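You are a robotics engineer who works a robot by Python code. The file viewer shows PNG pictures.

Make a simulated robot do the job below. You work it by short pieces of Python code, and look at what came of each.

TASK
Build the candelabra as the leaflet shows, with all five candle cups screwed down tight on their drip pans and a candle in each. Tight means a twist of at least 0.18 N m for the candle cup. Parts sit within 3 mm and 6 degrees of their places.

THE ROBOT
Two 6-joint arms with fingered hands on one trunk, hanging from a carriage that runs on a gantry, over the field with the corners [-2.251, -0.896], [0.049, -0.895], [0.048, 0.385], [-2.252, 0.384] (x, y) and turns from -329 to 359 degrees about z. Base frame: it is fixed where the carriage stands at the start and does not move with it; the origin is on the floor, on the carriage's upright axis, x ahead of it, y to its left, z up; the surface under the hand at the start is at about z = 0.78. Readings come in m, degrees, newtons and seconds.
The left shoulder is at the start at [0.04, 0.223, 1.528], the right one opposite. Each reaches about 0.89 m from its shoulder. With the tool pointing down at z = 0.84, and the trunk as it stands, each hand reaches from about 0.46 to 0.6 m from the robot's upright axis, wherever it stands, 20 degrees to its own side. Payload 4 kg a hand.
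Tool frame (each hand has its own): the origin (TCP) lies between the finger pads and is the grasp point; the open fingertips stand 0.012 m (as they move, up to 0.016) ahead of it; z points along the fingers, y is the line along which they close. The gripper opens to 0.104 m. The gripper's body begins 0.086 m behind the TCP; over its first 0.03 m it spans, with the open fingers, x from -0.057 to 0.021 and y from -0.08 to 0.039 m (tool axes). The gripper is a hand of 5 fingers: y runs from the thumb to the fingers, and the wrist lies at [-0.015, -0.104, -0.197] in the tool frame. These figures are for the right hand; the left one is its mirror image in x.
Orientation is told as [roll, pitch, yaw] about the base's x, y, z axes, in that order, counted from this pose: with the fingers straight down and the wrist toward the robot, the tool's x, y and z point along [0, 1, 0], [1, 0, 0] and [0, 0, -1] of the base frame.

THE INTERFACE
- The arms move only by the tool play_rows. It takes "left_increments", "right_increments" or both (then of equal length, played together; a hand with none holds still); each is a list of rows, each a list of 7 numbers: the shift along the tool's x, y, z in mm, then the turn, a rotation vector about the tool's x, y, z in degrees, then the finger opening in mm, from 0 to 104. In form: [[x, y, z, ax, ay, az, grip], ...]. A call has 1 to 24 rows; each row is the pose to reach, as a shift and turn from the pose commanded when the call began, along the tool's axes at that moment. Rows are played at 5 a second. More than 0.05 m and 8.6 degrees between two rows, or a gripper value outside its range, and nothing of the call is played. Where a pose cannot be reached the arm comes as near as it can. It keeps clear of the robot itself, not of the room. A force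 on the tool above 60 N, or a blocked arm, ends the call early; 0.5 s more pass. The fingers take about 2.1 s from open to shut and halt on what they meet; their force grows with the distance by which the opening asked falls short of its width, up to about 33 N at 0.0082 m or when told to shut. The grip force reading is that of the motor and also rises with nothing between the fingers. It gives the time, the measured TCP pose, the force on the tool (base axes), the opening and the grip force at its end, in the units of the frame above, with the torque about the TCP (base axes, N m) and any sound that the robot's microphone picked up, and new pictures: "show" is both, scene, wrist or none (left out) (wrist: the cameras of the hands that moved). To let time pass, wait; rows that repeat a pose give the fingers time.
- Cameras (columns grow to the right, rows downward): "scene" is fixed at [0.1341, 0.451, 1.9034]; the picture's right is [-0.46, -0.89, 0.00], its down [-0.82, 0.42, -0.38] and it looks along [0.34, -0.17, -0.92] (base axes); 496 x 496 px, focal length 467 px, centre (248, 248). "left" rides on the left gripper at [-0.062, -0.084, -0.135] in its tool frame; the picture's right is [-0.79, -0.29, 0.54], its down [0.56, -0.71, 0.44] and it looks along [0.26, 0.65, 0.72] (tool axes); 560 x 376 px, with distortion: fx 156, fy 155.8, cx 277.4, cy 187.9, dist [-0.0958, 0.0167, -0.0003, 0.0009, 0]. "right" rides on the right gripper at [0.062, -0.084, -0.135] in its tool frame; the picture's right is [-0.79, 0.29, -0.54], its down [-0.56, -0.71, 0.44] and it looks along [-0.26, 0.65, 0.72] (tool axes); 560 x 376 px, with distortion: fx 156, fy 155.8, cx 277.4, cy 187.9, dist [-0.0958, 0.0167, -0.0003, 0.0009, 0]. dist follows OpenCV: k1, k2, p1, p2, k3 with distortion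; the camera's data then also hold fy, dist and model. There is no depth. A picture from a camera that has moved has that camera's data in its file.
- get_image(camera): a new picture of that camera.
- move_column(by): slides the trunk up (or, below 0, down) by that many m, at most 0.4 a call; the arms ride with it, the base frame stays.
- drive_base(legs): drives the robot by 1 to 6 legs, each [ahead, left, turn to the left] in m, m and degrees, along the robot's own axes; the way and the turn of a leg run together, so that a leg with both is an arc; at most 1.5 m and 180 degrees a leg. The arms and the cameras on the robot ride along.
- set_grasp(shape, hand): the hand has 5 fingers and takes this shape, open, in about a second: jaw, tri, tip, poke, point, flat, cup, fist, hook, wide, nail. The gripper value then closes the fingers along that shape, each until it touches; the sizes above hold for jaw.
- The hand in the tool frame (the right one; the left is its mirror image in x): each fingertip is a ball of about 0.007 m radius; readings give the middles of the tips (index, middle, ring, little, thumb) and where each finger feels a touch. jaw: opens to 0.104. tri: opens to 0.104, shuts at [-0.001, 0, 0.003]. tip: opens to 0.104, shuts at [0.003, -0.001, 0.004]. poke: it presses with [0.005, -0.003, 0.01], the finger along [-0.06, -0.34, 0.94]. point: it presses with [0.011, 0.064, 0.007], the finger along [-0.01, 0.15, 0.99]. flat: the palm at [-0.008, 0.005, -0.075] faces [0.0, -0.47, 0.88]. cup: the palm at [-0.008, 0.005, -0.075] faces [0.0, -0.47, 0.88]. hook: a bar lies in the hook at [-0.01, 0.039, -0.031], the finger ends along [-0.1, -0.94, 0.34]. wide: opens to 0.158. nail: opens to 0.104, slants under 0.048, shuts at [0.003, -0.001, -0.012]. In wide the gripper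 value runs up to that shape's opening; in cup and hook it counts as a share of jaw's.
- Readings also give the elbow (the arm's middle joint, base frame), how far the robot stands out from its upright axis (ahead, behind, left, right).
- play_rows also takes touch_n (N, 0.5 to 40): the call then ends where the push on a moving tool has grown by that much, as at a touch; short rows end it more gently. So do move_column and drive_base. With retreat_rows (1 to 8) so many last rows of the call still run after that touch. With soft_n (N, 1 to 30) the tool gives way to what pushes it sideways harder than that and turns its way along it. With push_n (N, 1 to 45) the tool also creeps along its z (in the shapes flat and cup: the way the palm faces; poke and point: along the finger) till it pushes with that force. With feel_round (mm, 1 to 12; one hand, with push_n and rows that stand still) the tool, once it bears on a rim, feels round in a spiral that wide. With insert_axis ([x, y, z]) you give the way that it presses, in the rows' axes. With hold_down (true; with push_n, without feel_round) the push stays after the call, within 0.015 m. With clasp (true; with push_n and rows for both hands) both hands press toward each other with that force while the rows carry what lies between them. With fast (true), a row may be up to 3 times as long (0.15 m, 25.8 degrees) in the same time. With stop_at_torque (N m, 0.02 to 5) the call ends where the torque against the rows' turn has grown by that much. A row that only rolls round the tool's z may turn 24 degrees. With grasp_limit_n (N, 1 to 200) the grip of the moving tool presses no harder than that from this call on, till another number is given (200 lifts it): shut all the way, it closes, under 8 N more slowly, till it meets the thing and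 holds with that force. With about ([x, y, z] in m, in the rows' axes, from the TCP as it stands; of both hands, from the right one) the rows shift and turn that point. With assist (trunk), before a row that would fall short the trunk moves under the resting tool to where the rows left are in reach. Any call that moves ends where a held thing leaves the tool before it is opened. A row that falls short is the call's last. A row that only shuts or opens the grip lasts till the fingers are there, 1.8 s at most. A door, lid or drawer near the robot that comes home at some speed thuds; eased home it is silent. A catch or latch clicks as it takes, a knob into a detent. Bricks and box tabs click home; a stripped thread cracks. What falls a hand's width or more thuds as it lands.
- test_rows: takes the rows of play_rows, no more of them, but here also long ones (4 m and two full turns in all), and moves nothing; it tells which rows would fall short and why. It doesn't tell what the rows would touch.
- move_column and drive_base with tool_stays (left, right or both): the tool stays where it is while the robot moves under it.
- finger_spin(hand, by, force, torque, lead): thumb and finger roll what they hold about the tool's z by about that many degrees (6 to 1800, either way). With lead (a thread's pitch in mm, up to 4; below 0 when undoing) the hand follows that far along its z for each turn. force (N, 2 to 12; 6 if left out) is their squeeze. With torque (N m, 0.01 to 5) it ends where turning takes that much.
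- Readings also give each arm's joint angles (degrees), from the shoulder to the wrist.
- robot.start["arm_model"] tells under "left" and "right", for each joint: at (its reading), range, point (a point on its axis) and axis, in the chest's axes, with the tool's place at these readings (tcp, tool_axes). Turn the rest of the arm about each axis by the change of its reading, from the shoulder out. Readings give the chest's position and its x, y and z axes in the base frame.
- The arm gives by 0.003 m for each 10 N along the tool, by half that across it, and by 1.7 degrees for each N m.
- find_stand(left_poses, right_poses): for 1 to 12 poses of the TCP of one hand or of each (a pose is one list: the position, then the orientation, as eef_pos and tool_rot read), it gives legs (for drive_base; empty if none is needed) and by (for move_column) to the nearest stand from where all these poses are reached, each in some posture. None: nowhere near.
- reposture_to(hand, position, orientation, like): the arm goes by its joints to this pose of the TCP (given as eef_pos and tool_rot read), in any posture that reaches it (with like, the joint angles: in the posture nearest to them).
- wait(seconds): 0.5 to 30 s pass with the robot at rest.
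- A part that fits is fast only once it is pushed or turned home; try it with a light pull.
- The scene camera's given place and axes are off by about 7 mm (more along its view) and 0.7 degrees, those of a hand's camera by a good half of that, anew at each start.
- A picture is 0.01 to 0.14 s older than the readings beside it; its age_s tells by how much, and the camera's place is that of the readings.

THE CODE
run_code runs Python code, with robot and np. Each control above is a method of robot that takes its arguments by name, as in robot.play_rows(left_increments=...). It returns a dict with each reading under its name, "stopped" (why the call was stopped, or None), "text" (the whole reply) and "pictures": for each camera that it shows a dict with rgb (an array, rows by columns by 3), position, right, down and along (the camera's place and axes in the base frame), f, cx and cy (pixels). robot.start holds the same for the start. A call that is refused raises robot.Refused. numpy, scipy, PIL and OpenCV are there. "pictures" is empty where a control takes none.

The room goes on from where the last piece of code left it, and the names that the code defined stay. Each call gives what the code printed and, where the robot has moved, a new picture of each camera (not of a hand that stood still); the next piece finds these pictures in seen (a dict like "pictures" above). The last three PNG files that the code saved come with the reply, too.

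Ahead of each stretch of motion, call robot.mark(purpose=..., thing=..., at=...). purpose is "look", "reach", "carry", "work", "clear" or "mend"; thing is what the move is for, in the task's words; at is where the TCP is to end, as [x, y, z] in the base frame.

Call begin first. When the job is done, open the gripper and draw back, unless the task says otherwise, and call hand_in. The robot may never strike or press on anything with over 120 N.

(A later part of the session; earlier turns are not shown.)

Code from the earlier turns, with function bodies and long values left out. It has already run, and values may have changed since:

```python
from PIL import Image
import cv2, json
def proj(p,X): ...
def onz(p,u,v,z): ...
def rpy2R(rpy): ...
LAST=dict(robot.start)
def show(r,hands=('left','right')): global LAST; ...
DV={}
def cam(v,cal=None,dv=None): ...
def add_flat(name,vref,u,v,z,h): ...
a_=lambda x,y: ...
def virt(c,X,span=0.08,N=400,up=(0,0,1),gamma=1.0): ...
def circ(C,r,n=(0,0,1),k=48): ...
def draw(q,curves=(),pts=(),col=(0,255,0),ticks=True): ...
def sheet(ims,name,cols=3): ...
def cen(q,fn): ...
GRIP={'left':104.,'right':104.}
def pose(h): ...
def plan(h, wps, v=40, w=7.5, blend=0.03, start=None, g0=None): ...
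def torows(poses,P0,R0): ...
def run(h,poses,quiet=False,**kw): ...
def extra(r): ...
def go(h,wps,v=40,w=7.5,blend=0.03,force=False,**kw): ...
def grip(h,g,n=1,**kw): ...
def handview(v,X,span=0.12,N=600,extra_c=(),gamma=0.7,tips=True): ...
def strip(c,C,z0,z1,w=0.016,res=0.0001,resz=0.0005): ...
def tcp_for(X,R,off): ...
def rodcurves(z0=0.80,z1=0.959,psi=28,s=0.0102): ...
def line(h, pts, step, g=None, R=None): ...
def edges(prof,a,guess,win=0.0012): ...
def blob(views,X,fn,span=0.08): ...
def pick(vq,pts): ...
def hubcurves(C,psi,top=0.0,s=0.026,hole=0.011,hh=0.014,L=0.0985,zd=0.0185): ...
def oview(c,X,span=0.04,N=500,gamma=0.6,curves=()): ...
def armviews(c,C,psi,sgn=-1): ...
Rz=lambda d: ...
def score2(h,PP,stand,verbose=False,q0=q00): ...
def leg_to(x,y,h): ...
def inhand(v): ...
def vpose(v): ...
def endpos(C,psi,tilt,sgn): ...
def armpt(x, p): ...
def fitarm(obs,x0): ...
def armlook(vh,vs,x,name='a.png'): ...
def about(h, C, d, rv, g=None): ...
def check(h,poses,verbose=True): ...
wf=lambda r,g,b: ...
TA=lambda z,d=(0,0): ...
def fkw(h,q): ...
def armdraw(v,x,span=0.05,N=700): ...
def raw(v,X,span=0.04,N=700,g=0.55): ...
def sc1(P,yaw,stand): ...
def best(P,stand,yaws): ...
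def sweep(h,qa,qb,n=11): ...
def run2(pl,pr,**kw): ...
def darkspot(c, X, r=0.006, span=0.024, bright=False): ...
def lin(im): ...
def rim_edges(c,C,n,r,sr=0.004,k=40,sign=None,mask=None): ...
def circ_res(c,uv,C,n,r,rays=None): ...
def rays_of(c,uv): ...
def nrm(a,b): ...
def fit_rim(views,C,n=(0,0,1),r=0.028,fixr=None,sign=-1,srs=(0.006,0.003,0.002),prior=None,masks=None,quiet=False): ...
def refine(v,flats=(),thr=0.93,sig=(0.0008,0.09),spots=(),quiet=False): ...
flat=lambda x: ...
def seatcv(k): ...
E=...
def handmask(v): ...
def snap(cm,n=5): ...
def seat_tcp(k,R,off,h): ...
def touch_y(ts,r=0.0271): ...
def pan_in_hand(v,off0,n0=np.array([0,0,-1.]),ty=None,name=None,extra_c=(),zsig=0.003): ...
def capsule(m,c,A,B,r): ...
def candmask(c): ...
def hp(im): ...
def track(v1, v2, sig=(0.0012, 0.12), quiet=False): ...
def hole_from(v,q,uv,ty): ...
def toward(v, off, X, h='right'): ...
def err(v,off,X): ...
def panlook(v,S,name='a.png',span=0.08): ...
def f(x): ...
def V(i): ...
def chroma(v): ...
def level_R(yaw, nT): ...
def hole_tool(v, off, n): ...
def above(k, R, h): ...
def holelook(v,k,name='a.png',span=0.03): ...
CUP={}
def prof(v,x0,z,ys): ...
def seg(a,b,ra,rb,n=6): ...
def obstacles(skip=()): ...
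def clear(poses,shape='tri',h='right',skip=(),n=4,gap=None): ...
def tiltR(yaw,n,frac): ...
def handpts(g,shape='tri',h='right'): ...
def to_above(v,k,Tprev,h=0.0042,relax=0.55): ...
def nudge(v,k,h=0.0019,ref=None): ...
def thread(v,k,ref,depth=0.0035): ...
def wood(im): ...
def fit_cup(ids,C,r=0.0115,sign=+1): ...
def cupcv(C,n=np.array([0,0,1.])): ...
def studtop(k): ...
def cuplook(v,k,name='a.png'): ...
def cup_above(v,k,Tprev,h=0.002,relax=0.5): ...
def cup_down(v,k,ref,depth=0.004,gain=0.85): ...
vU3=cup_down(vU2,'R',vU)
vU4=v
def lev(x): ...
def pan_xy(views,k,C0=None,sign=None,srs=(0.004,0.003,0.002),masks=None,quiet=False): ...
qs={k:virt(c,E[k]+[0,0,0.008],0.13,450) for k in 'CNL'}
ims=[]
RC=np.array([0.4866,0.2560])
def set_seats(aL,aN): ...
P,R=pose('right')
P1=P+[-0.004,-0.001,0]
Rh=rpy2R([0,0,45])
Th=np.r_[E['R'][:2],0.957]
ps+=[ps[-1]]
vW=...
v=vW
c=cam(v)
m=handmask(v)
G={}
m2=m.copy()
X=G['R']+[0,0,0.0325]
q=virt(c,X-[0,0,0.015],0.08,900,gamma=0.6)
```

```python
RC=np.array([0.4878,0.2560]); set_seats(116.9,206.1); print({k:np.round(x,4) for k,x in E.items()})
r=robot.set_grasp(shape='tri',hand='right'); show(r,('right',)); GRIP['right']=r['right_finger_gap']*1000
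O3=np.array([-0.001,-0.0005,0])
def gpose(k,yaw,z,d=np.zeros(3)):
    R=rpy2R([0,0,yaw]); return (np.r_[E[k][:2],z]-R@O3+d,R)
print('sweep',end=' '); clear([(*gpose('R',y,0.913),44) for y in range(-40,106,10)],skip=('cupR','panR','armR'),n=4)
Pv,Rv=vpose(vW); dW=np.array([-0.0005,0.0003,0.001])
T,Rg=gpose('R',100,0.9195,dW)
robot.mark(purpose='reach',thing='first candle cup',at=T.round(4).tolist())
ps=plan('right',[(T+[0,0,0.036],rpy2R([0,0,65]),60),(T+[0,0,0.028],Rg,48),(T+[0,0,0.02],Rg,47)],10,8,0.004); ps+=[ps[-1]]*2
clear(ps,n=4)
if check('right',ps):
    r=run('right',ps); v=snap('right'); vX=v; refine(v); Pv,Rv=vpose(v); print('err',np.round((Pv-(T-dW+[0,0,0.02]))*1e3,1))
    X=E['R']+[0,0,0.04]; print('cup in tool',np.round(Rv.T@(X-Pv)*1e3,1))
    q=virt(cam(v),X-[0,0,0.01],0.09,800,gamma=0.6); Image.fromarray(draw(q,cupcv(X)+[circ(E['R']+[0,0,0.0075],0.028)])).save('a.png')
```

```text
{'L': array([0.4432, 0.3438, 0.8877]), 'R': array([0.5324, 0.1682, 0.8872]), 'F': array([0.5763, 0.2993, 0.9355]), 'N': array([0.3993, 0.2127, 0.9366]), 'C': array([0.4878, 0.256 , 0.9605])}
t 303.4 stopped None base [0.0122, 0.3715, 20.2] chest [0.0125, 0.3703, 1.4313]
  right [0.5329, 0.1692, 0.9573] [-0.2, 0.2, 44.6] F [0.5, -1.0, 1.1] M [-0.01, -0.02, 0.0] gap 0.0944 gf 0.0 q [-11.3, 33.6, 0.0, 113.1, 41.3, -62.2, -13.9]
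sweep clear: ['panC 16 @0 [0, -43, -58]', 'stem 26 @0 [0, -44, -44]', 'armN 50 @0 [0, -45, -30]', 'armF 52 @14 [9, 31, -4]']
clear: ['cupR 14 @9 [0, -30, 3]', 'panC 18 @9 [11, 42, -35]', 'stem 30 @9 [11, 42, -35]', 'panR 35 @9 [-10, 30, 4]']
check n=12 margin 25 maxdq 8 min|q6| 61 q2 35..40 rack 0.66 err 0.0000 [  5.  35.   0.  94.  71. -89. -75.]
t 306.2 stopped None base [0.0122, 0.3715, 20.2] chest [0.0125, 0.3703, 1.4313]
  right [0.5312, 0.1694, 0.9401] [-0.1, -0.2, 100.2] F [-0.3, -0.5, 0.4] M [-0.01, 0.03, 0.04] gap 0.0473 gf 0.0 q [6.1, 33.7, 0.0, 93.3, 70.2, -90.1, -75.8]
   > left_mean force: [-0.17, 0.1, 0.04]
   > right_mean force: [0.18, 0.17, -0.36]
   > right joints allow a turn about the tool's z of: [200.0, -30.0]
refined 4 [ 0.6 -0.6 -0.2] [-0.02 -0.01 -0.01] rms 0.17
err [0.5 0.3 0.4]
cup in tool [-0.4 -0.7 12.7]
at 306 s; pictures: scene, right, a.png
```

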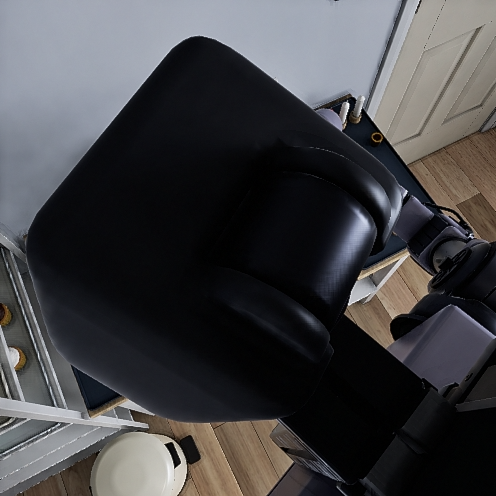

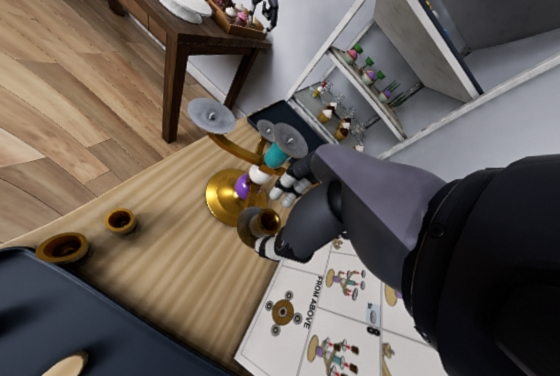

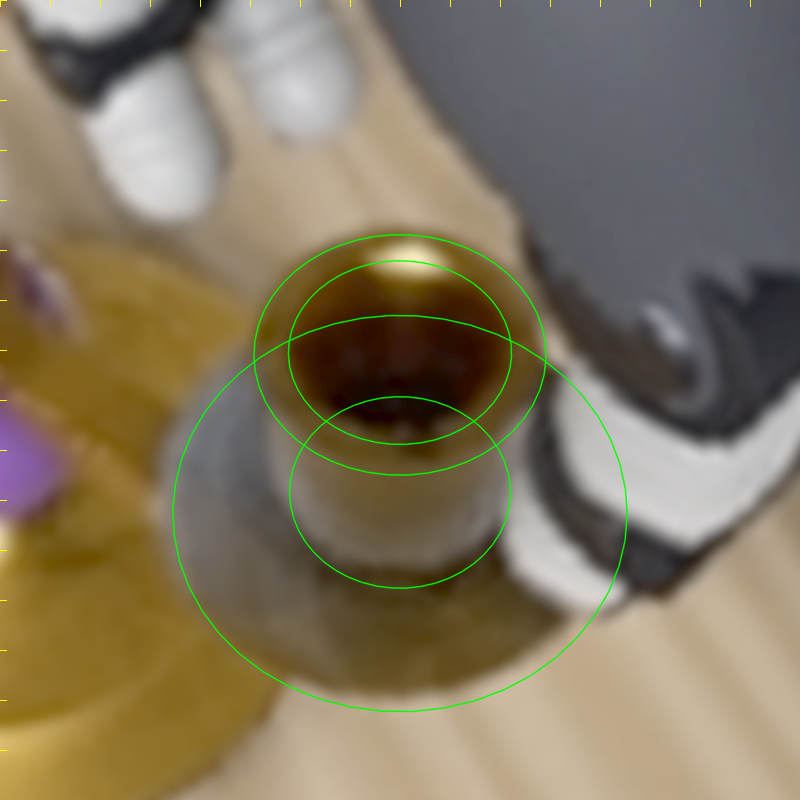

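```python
P,R=pose('right'); T=P+np.array([-0.0001,0.0003,-0.0198])
ps=plan('right',[(T+[0,0,0.006],R,46),(T,R,40)],8,5,0.003); ps+=[(T,R,37),(T,R,35)]
r=run('right',ps,touch_n=3); print(r['right_fingertips'])
v=snap('right'); track(vX,v); Pv,Rv=vpose(v); X=E['R']+[0.0003,0.0006,0.04]; print('cup in tool',np.round(Rv.T@(X-Pv)*1e3,1))
q=virt(cam(v),X-[0,0,0.01],0.09,800,gamma=0.6); Image.fromarray(draw(q,cupcv(X))).save('a.png')
```

```text
t 308.4 stopped None base [0.0122, 0.3715, 20.2] chest [0.0125, 0.3703, 1.4313]
  right [0.5311, 0.1671, 0.9192] [-0.3, -0.2, 100.1] F [0.4, 0.2, -0.4] M [-0.03, -0.01, -0.01] gap 0.0332 gf 0.0 q [6.3, 32.0, 0.0, 90.0, 68.5, -89.1, -78.7]
   > left_mean force: [0.02, -0.2, -0.25]
   > right_mean force: [0.13, 0.32, -0.35]
   > right joints allow a turn about the tool's z of: [210.0, -30.0]
[[0.0078, 0.0238, 0.0034], [-0.0104, 0.0251, 0.0038], [-0.0257, -0.0075, -0.0551], [-0.0414, -0.0102, -0.0625], [0.0, -0.0254, 0.0029]]
track 7635 12690 [-0.2  0.7  0.8] [-0.06  0.22  0.05] +- [0.12 0.1  0.06] cost/n 0.153
cup in tool [-1.9  0.7 -7.2]
at 308 s; pictures: scene, right, a.png
```

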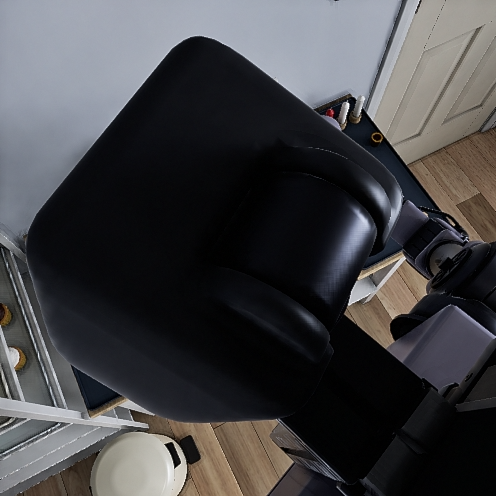

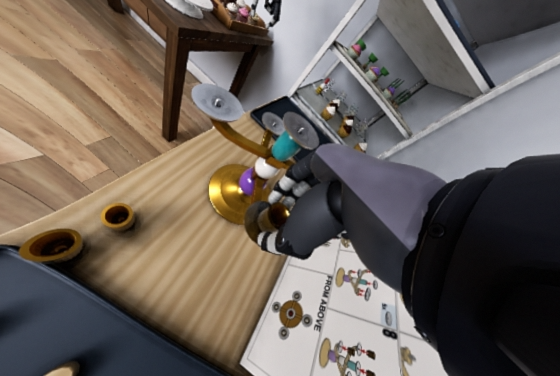

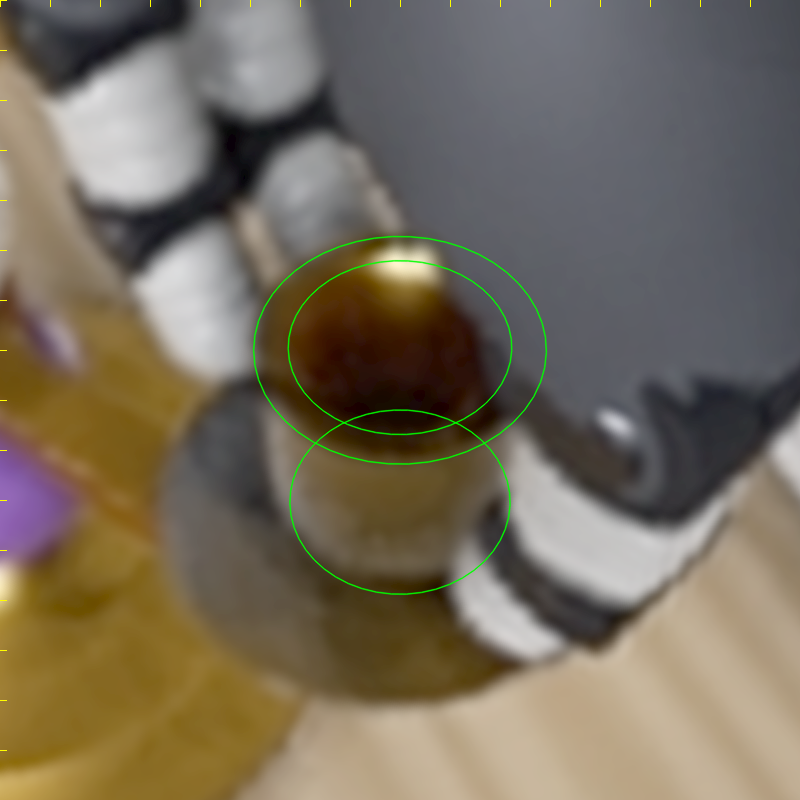

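```python
P,R=pose('right'); T=P+R@np.array([-0.0005,0.0002,0.0005])
r=run('right',[(T,R,0)]*5,grasp_limit_n=10); print(r['right_fingertips'])
def centre3(r):
    t=np.array(r['right_fingertips'])[[0,1,4],:2]; A=2*(t[1:]-t[0]); b=(t[1:]**2).sum(1)-(t[0]**2).sum(); c=np.linalg.solve(A,b); return c,np.linalg.norm(t[0]-c)
print(centre3(r))
for rows in ([[0,0,0.1,0,0,15,0]],):
    print(robot.test_rows(right_increments=rows)['text'][:100])
```

```text
t 310.3 stopped None base [0.0122, 0.3715, 20.2] chest [0.0125, 0.3701, 1.4313]
  right [0.5311, 0.1668, 0.9181] [-0.3, -0.1, 100.1] F [0.1, -1.3, -0.8] M [-0.01, 0.02, -0.01] gap 0.0231 gf 10.6 q [6.2, 32.0, 0.0, 90.0, 68.5, -89.1, -78.8]
   > left_mean force: [0.29, -0.41, -0.21]
   > right_mean force: [0.65, -1.95, 0.13]
   > right_touch: [[0.0048, 0.0156, 0.0028], [-0.0069, 0.0145, 0.004], -, -, [-0.0004, -0.0133, 0.0026]]
   > right joints allow a turn about the tool's z of: [210.0, -30.0]
[[0.0074, 0.0189, 0.0046], [-0.01, 0.0174, 0.0035], [-0.0269, -0.0059, -0.0647], [-0.0421, -0.0079, -0.0692], [0.0, -0.0192, 0.0031]]
(array([0.00021931, 0.00052604]), np.float64(0.019727259181669215))
every row is in reach
right fingertips at the last pose, as now bent (base frame): [[0.526, 0.189, 0
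at 310 s; pictures: scene, right
```

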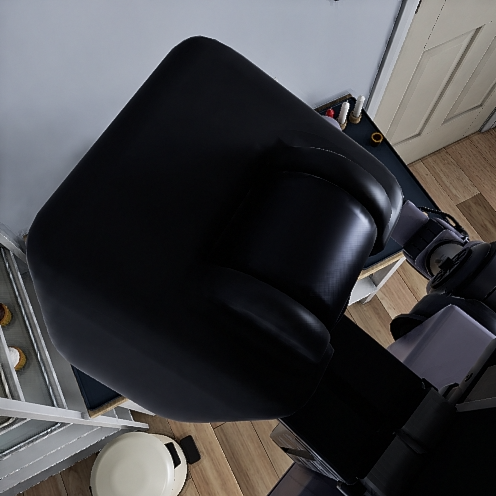

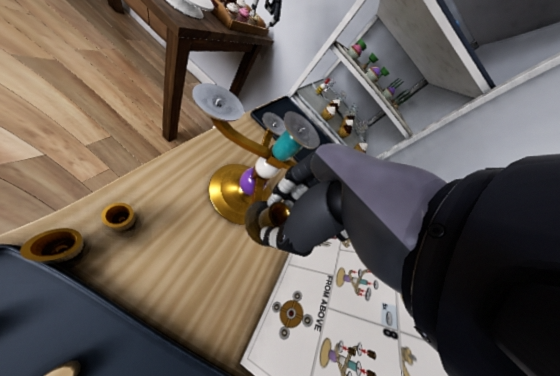

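```python
def ease(total,step=12,ramp=2.0):
    n=int(np.ceil(abs(total)/step+ramp)); tt=np.linspace(0,n,300); sp=np.minimum(1,np.minimum(tt,n-tt)/ramp+0.03); cs=np.r_[0,np.cumsum((sp[1:]+sp[:-1])/2)]; cs*=total/cs[-1]
    return [float(np.interp(i,tt,cs)) for i in range(1,n+1)]
def brief(r,tag=''):
    global LAST; LAST=r
    print(tag,'t',r['time_s'],r['right_eef_pos'],r['right_tool_rot'],'F',r.get('right_mean force',r['right_force']),'M',r['right_moment'],'gap',r['right_finger_gap'],'gf',r['right_grasp_force'],(r['stopped'] or '')[:90],[l for l in r['text'].split('\n') if l.startswith('sound') or 'microph' in l])
robot.mark(purpose='work',thing='first candle cup',at=[0.532,0.168,0.912])
rows=[[0,0,0,0,0,a,0] for a in ease(130)]; rows+=[rows[-1]]*2
r=robot.play_rows(right_increments=rows,show='none',push_n=1.5,stop_at_torque=0.15); brief(r); extra(r)
v=snap('right'); vY=v; refine(v); Pv,Rv=vpose(v); print(Pv)
X=Pv+Rv@np.array([0,0.0005,-0.008]); q=virt(cam(v),X-[0,0,0.01],0.09,800,gamma=0.6); Image.fromarray(draw(q,cupcv(X)+[circ(E['R']+[0,0,0.0075],0.028)])).save('a.png')
```

```text
t 313.5 [0.5306, 0.1697, 0.916] [0.2, 0.0, -29.7] F [-1.29, 0.51, 2.0] M [0.02, 0.03, 0.04] gap 0.0232 gf 9.5  []
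   > left_mean force: [-0.29, -0.02, -0.34]
   > right_mean force: [-1.29, 0.51, 2.0]
   > right_touch: [[0.0053, 0.0146, 0.0036], [-0.008, 0.0143, 0.0039], -, -, [-0.0003, -0.0133, 0.0034]]
   > right joints allow a turn about the tool's z of: [80.0, -160.0]
refined 17 [ 0.2 -1.5 -0.6] [ 0.03  0.06 -0.08] rms 0.12
[0.53082429 0.16816381 0.91535875]
at 314 s; pictures: scene, right, a.png
```

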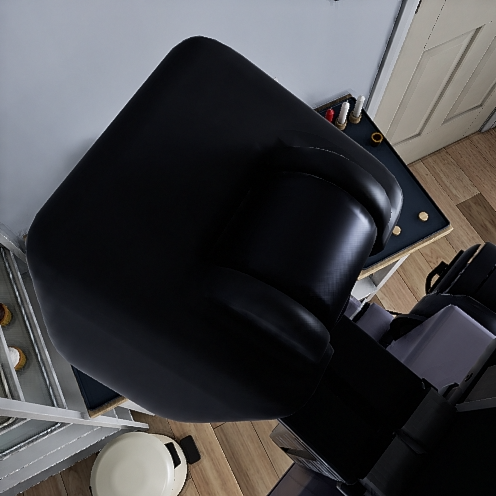

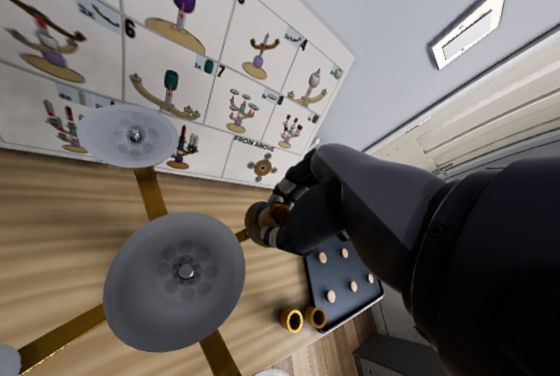

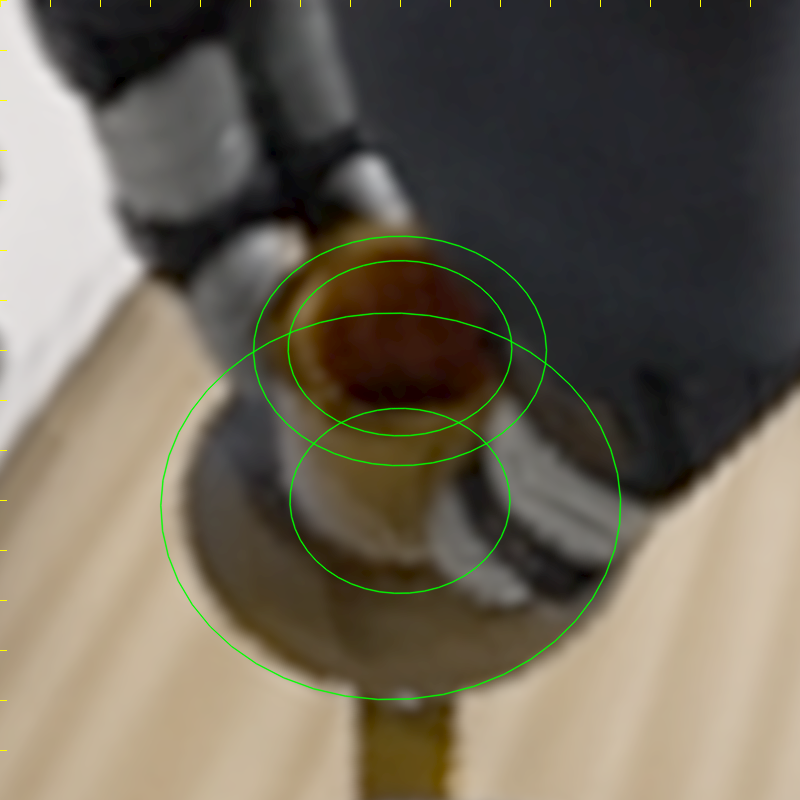

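```python
def regrip(back,dz=0.0006,dxy=(0,0),g=35,lim=10):
    P,R=pose('right'); d=R.T@np.array([dxy[0],dxy[1],dz])*1000; a=ease(-back,17,1.5)
    rows=[[0,0,0,0,0,0,28],[*(d*0.5),0,0,0,g]]+[[*d,0,0,x,g] for x in a]+[[*d,0,0,-back,30],[*d,0,0,-back,0],[*d,0,0,-back,0]]
    rows=[[round(float(x),3) for x in row] for row in rows]
    r=robot.play_rows(right_increments=rows,show='none',grasp_limit_n=lim); GRIP['right']=0; brief(r,'regrip'); return r
def stroke(a=130,tq=0.15,push=1.5,step=12):
    rows=[[0,0,0,0,0,x,0] for x in ease(a,step)]; rows+=[rows[-1]]*2
    r=robot.play_rows(right_increments=rows,show='none',push_n=push,stop_at_torque=tq); brief(r,'turn  '); return r
vs=[vY]
for i in range(2):
    r=regrip(130); print('   centre',np.round(centre3(r)[0]*1e3,1),r.get('right_touch'))
    if r['stopped'] or not 0.02<r['right_finger_gap']<0.026 or np.hypot(*r['right_mean force'][:2])>5: break
    r=stroke()
    if r['stopped']: break
    v=snap('right'); track(vY,v); vs.append(v); print(vpose(v)[0])
ims=[]
for v in vs:
    X=E['R']+[0,0,0.025]; q=virt(cam(v),X,0.07,450,gamma=0.5); ims.append(draw(q,cupcv(E['R']+[0,0,0.04])+[circ(E['R']+[0,0,0.0075],0.028)]))
sheet(ims,'a.png',3)
```

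```text
regrip t 318.8 [0.5321, 0.1675, 0.9173] [-0.3, -0.1, 100.0] F [0.49, -1.98, 0.07] M [0.0, 0.03, 0.02] gap 0.0262 gf 9.8  []
   centre [1.8 0.5] [[0.0053, 0.0148, 0.0036], [-0.0057, 0.0127, 0.0027], None, None, [0.001, -0.014, 0.0016]]
at 319 s; pictures: scene, right, a.png
```

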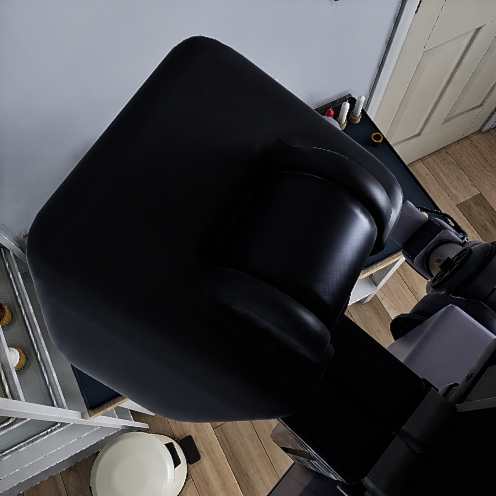

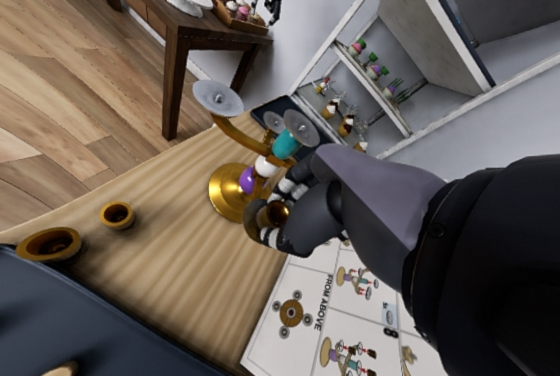

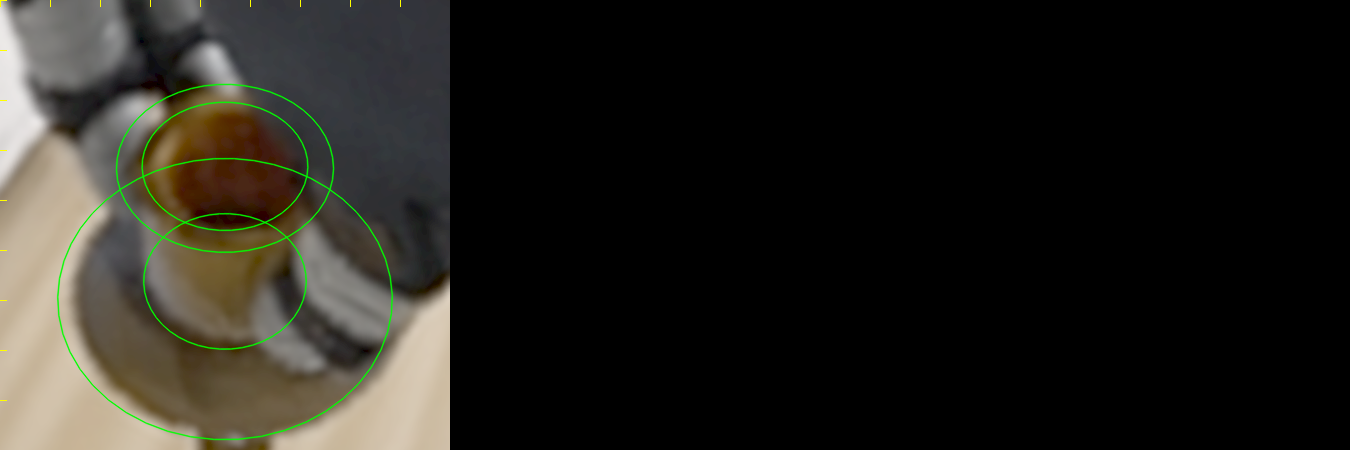

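```python
def okgrip(r):
    t=r.get('right_touch'); f=r.get('right_mean force',r['right_force'])
    return (not r['stopped']) and t and all(t[i] for i in (0,1,4)) and 0.018<r['right_finger_gap']<0.029 and np.hypot(*f[:2])<5
for i in range(2):
    if i:
        r=regrip(130,dxy=(-0.0003,-0.0003)); print('   centre',np.round(centre3(r)[0]*1e3,1),r.get('right_touch'))
        if not okgrip(r): break
    r=stroke()
    if r['stopped']: break
    v=snap('right'); track(vY,v); vs.append(v); print(vpose(v)[0])
ims=[]
for v in vs:
    X=E['R']+[0,0,0.025]; q=virt(cam(v),X,0.07,450,gamma=0.5); ims.append(draw(q,cupcv(E['R']+[0,0,0.04])+[circ(E['R']+[0,0,0.0075],0.028)]))
sheet(ims,'a.png',3)
```

```text
turn   t 322.0 [0.5301, 0.1676, 0.9166] [0.1, 0.1, -29.6] F [-2.62, -1.31, 1.07] M [-0.02, -0.02, 0.05] gap 0.0256 gf 9.9  []
track 28430 11091 [ 0.9  0.2 -1. ] [-0.03 -0.03  0.06] +- [0.05 0.06 0.07] cost/n 0.069
[0.53096473 0.16780375 0.91557752]
regrip t 327.1 [0.532, 0.1688, 0.9169] [0.1, 0.0, 100.1] F [0.4, -1.86, 0.09] M [0.01, 0.01, -0.01] gap 0.0265 gf 9.7  []
   centre [0.5 0.6] [[0.0039, 0.014, 0.004], [-0.0066, 0.0143, 0.0025], None, None, [0.0006, -0.0148, 0.0017]]
turn   t 330.3 [0.5313, 0.1701, 0.9149] [0.1, 0.2, -29.8] F [-1.1, 0.28, 1.64] M [-0.01, 0.06, -0.01] gap 0.0248 gf 10.1  []
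track 28262 10976 [-0.1 -1.4 -1.2] [-0.02 -0.09  0.03] +- [0.05 0.06 0.07] cost/n 0.068
[0.53116672 0.16868406 0.9136899 ]
at 330 s; pictures: scene, right, a.png
```

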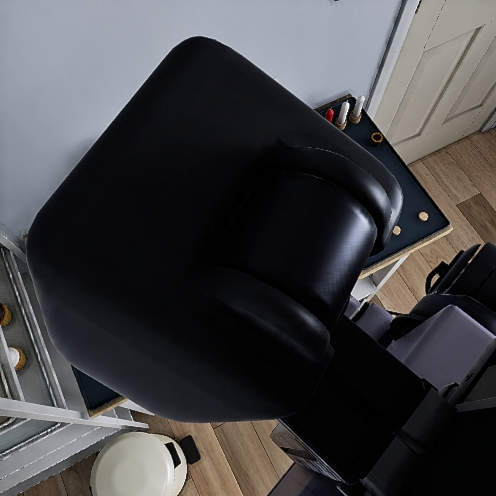

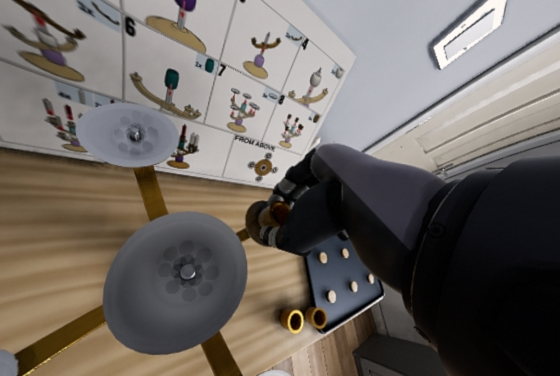

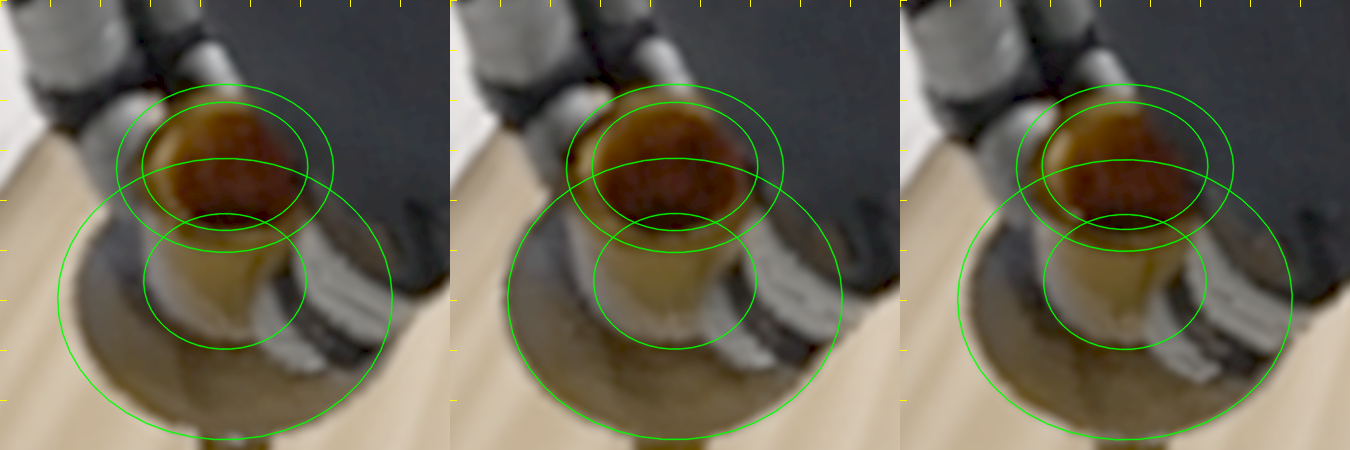

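```python
def regrip(back,dz=0.0006,dxy=(0,0),g=35,lim=10,step=21):
    P,R=pose('right'); d=R.T@np.array([dxy[0],dxy[1],dz])*1000; a=ease(-back,step,1.5)
    rows=[[0,0,0,0,0,0,g]]+[[*(d*min(1,(i+1)/3)),0,0,x,g] for i,x in enumerate(a)]+[[*d,0,0,-back,g-3],[*d,0,0,-back,0]]
    rows=[[round(float(x),3) for x in row] for row in rows]
    r=robot.play_rows(right_increments=rows,show='none',grasp_limit_n=lim); GRIP['right']=0; brief(r,'regrip'); return r
def stroke(a=130,tq=0.12,push=1.5,step=15):
    rows=[[0,0,0,0,0,x,0] for x in ease(a,step)]; rows+=[rows[-1]]
    r=robot.play_rows(right_increments=rows,show='none',push_n=push,stop_at_torque=tq); brief(r,'turn  '); return r
def cycles(n,y0,y1,dz=0.0008,zmin=0):
    tot=0
    for i in range(n):
        yaw=LAST['right_tool_rot'][2]
        r=regrip(y0-yaw,dz=dz)
        if not okgrip(r): print('grip not ok',r.get('right_touch')); return tot,'grip'
        r=stroke(y0-y1); tot+=y0-r['right_tool_rot'][2]
        if r['stopped']: return tot,'stopped'
        if r['right_eef_pos'][2]<zmin: return tot,'low'
    return tot,'go on'
print(cycles(4,108,-32))
v=snap('right'); track(vY,v); vs.append(v); print(vpose(v)[0])
def sinklook(vs,k):
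    ims=[]
    for v in vs[-3:]:
        X=E[k]+[0,0,0.025]; q=virt(cam(v),X,0.07,450,gamma=0.5); ims.append(draw(q,cupcv(E[k]+[0,0,0.04])+[circ(E[k]+[0,0,0.0075],0.028)]))
    sheet(ims,'a.png',3)
sinklook([vs[0],vs[2],vs[3]],'R')
```

```text
regrip t 334.9 [0.5324, 0.1689, 0.916] [0.0, 0.0, 108.1] F [0.35, 0.16, 0.17] M [0.02, 0.0, -0.03] gap 0.025 gf 4.6  []
turn   t 337.8 [0.5314, 0.1671, 0.9157] [0.5, -0.4, -31.8] F [0.3, -3.1, 1.6] M [-0.01, 0.0, 0.03] gap 0.0219 gf 9.9  []
regrip t 342.9 [0.5324, 0.1687, 0.9142] [0.0, 0.2, 107.7] F [-0.32, 0.26, 0.05] M [0.01, -0.03, 0.02] gap 0.0218 gf 7.8  []
turn   t 345.6 [0.5315, 0.167, 0.9128] [0.4, -0.2, -32.0] F [-2.7, -0.3, 1.8] M [-0.03, 0.02, 0.05] gap 0.0215 gf 9.5  []
regrip t 350.3 [0.5314, 0.1666, 0.9128] [-0.1, -0.2, 107.9] F [-0.06, 0.54, 0.1] M [-0.03, -0.01, 0.0] gap 0.0229 gf 8.0  []
turn   t 353.1 [0.5325, 0.167, 0.9106] [0.2, 0.0, -32.3] F [-0.3, 0.4, 2.9] M [-0.01, 0.02, 0.07] gap 0.0222 gf 10.2  []
regrip t 357.6 [0.5329, 0.1668, 0.9108] [-0.1, 0.1, 108.0] F [-0.4, 0.62, 0.37] M [-0.01, -0.03, -0.01] gap 0.0237 gf 5.3  []
turn   t 360.4 [0.5321, 0.1679, 0.9093] [0.4, -0.2, -31.8] F [-1.1, 0.6, 2.0] M [0.01, -0.01, 0.05] gap 0.0224 gf 11.0  []
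(559.9000000000001, 'go on')
track 23399 8489 [ 1.  -0.8 -0.5] [-0.02 -0.03  0.04] +- [0.05 0.07 0.08] cost/n 0.122
[0.53311619 0.16709099 0.90883243]
at 360 s; pictures: scene, right, a.png
```

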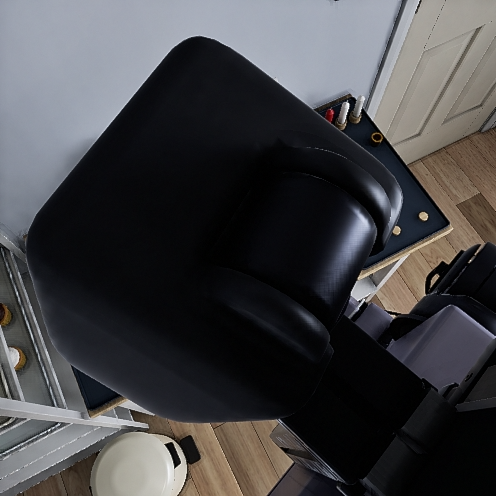

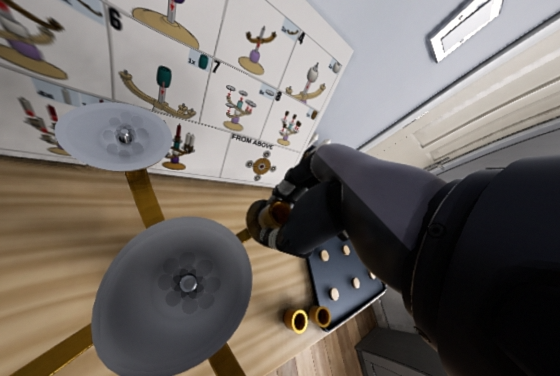

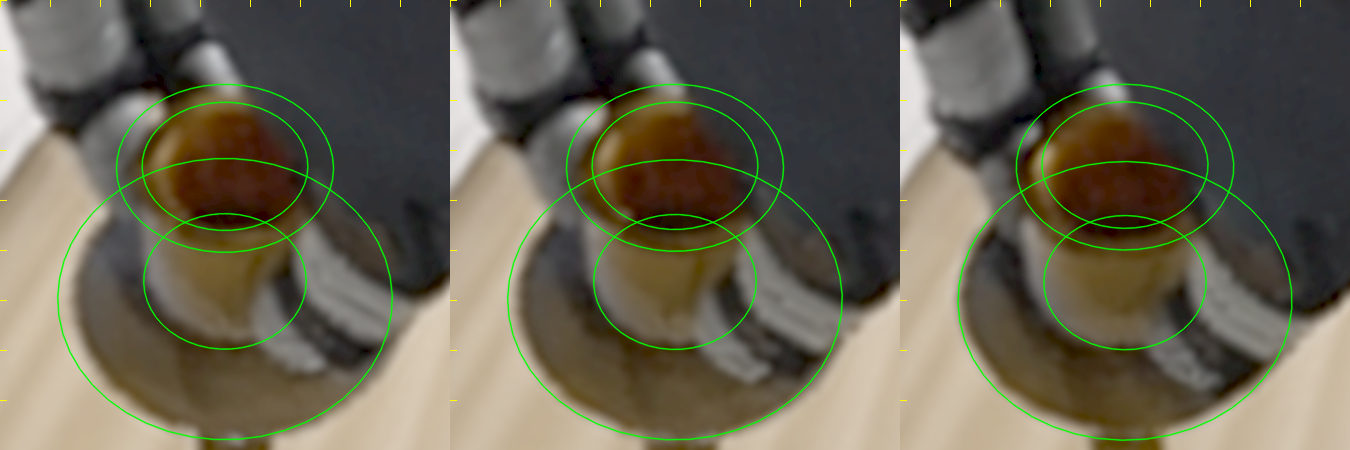

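```python
res_=cycles(1,108,-32,dz=0.0042); print(res_)
if res_[1]=='go on': res_=cycles(4,108,-32,dz=0.0013); print(res_)
v=snap('right'); track(vY,v); vs.append(v); print(vpose(v)[0])
sinklook([vs[0],vs[3],vs[4]],'R')
```

```text
regrip t 365.1 [0.5323, 0.1688, 0.914] [0.0, 0.1, 108.0] F [0.03, 0.11, -0.25] M [0.0, 0.01, 0.0] gap 0.0238 gf 5.3  []
turn   t 367.5 [0.5353, 0.161, 0.9131] [-0.2, 0.0, 23.7] F [1.3, -10.5, 0.6] M [-0.03, 0.0, 0.16] gap 0.0196 gf 10.2 stopped in row 8 (right hand): the torque grew by the amount asked; the commanded pose is  []
(84.3, 'stopped')
track 11562 528 [ 1.1 -0.   0.2] [-0.04 -0.06 -0.02] +- [0.23 0.31 0.27] cost/n 1.195
[0.53639826 0.16097826 0.91325037]
at 367 s; pictures: scene, right, a.png
```

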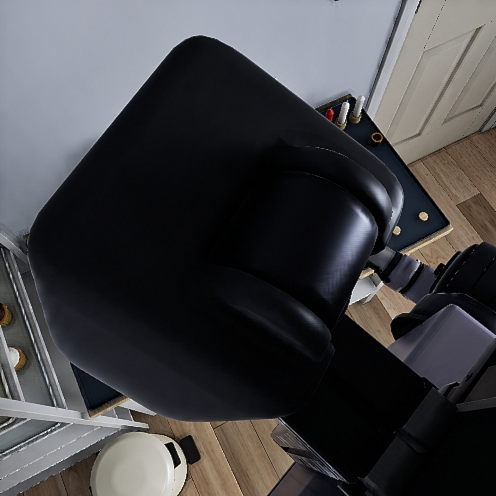

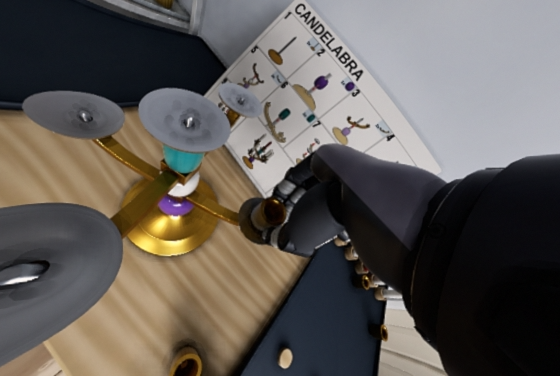

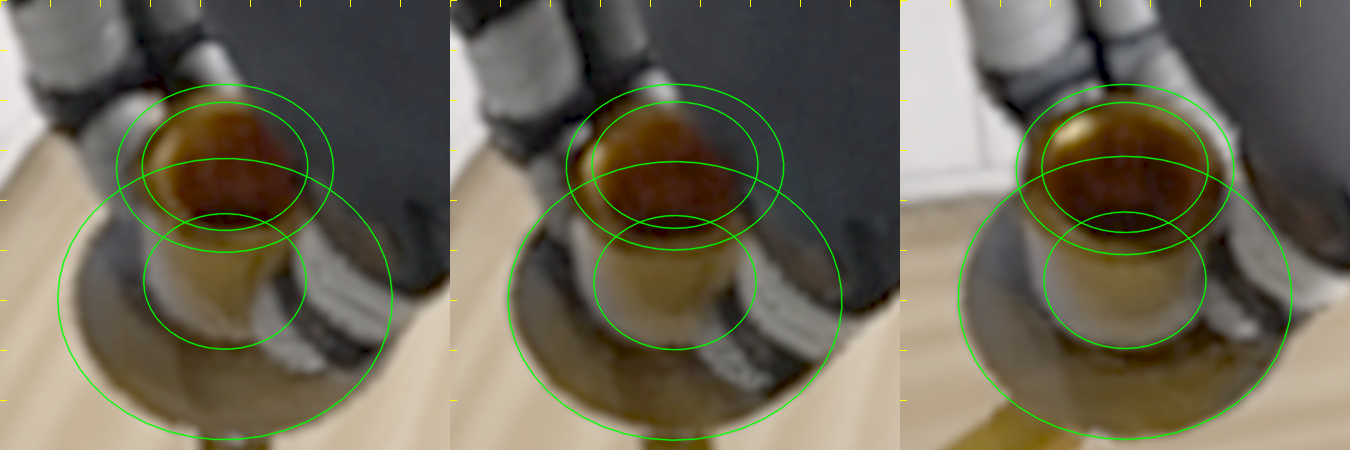

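```python
DV[vs[4]['id']]=np.zeros(6); refine(vs[4]); print(vpose(vs[4])[0], LAST.get('right_touch'), LAST['right_fingertips'])
def seats_from(v,ks='CNLF'):
    return {k:pan_xy([v],k) for k in ks}
G=seats_from(vs[4],'CLF')
P,R=pose('right'); tgt=np.array([0.5324,0.1686])
robot.mark(purpose='mend',thing='first candle cup',at=[0.5324,0.1686,0.9135])
d=np.r_[tgt-P[:2],0.0005]
r=run('right',[(P+d*0.3,R,35),(P+d*0.8,R,36),(P+d,R,36),(P+d,R,36)],grasp_limit_n=10)
v=snap('right'); vZ=v; refine(v); print(vpose(v)[0]); G=seats_from(v,'CLF')
X=E['R']+[0,0,0.025]; q=virt(cam(v),X,0.08,800,gamma=0.55); Image.fromarray(draw(q,cupcv(E['R']+[0,0,0.036])+[circ(E['R']+[0,0,0.0075],0.028)])).save('a.png')
```

```text
refined 19 [ 1.  -0.2  0.5] [-0.02 -0.03  0.05] rms 0.10
[0.53628429 0.16078724 0.91357581] [[0.0065, 0.013, 0.0038], None, None, None, [0.0006, -0.0139, 0.0023]] [[0.0071, 0.0182, 0.0039], [-0.0104, 0.0107, 0.0019], [-0.027, -0.005, -0.0659], [-0.0428, -0.0071, -0.0708], [-0.0021, -0.0183, 0.002]]
C [0.4884 0.2565 0.9684] tilt 0.1 to az 91 r 0.0280 [37] med 0.39
C [0.4457 0.3434 0.8951] tilt 0.0 to az 30 r 0.0280 [40] med 0.3
C [0.5757 0.3009 0.943 ] tilt 0.0 to az 72 r 0.0280 [18] med 0.49
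t 368.8 stopped None base [0.0121, 0.3717, 20.2] chest [0.0135, 0.3692, 1.4318]
  right [0.5315, 0.1735, 0.9142] [0.1, 0.0, 23.5] F [-0.1, 0.8, -0.1] M [0.0, 0.05, 0.01] gap 0.0385 gf 0.0 q [-12.1, 20.6, 0.0, 108.1, 18.4, -58.0, 3.0]
   > right joints allow a turn about the tool's z of: [140.0, -110.0]
refined 20 [ 0.8 -0.4 -1.3] [-0.04  0.04  0.02] rms 0.09
[0.5322545 0.1730694 0.9128577]
C [0.4887 0.2554 0.9686] tilt 0.0 to az -83 r 0.0280 [36] med 0.33
C [0.445  0.343  0.8966] tilt 0.1 to az -92 r 0.0280 [39] med 0.38
C [0.5804 0.2975 0.9431] tilt 0.0 to az 178 r 0.0280 [16] med 0.27
at 369 s; pictures: scene, right, a.png
```

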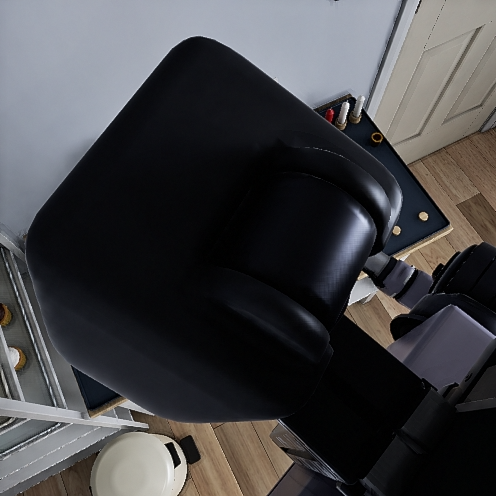

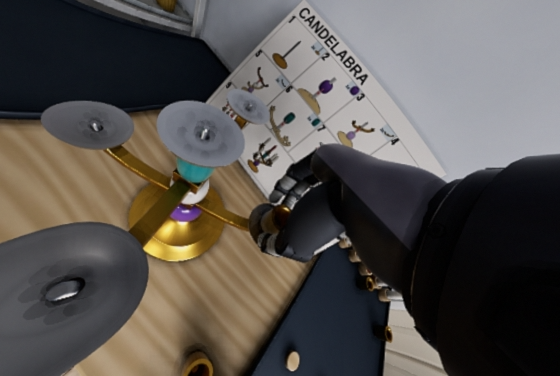

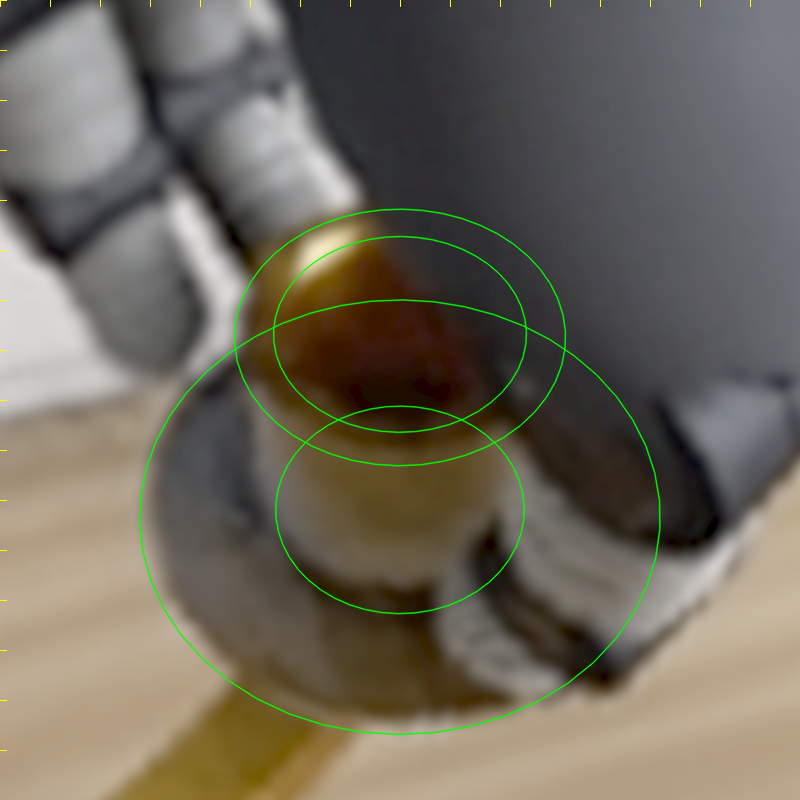

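```python
RC=np.array([0.4885,0.2560]); set_seats(116.7,206.2); print(E['R'])
O3=np.array([-0.0014,0.0004,0])
robot.mark(purpose='work',thing='first candle cup',at=[0.532,0.168,0.911])
P,R=pose('right'); T,Rg=gpose('R',108,0.9135); T+=[-0.0003,0.0005,0]
ps=[(P+(T-P)*min(1,(i+1)/2),rpy2R([0,0,23.5+a]),36) for i,a in enumerate(ease(84.5,16,1.5))]; ps+=[ps[-1]]*2
r=run('right',ps)
v=snap('right'); refine(v); Pv,Rv=vpose(v); X=E['R']+[0,0,0.0365]; print(Pv,'cup in tool',np.round(Rv.T@(X-Pv)*1e3,1))
q=virt(cam(v),X-[0,0,0.01],0.08,800,gamma=0.6); Image.fromarray(draw(q,cupcv(X)+[circ(E['R']+[0,0,0.0075],0.028)])).save('a.png')
```

```text
[0.53275792 0.16800292 0.8872    ]
Traceback (most recent call last):
  File "code187", line 6, in <module>
    r=run('right',ps)
  File "code15", line 33, in run
    r=robot.play_rows(**{h+'_increments':torows(ch,P0,R0)},show='none',**kw)
Refused: row 2 steps farther than a row can; nothing moved
at 369 s; pictures: scene
```

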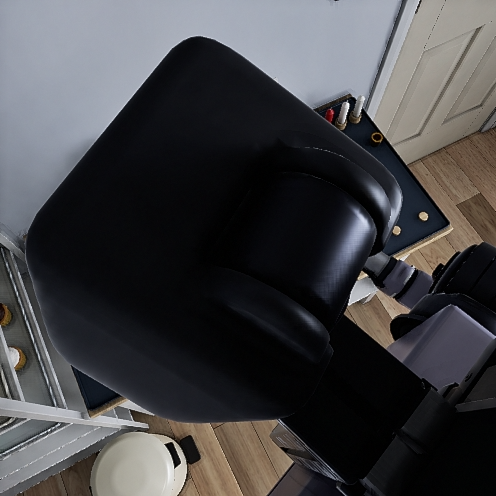

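```python
P,R=pose('right'); d=R.T@(T-P)*1000
rows=[[*(d*0.6),0,0,-2,36],[*d,0,0,-8,36]]+[[*d,0,0,-8-a,36] for a in (14,29,44,58,69,75,76.5,76.5,76.5)]
r=robot.play_rows(right_increments=[[round(float(x),3) for x in w] for w in rows],show='none'); GRIP['right']=36; brief(r)
v=snap('right'); refine(v); Pv,Rv=vpose(v); X=E['R']+[0,0,0.0365]; print(Pv,'cup in tool',np.round(Rv.T@(X-Pv)*1e3,1))
q=virt(cam(v),X-[0,0,0.01],0.08,800,gamma=0.6); Image.fromarray(draw(q,cupcv(X)+[circ(E['R']+[0,0,0.0075],0.028)])).save('a.png')
```

```text
t 371.2 [0.5311, 0.1676, 0.9128] [0.0, -0.2, 108.2] F [-0.38, -0.03, 0.46] M [0.02, -0.01, 0.03] gap 0.038 gf 0.0  []
refined 4 [ 0.3 -0.1 -0.3] [-0.    0.01  0.  ] rms 0.13
[0.53135014 0.16752773 0.91253076] cup in tool [ -1.5   0.1 -11.2]
at 371 s; pictures: scene, right, a.png
```

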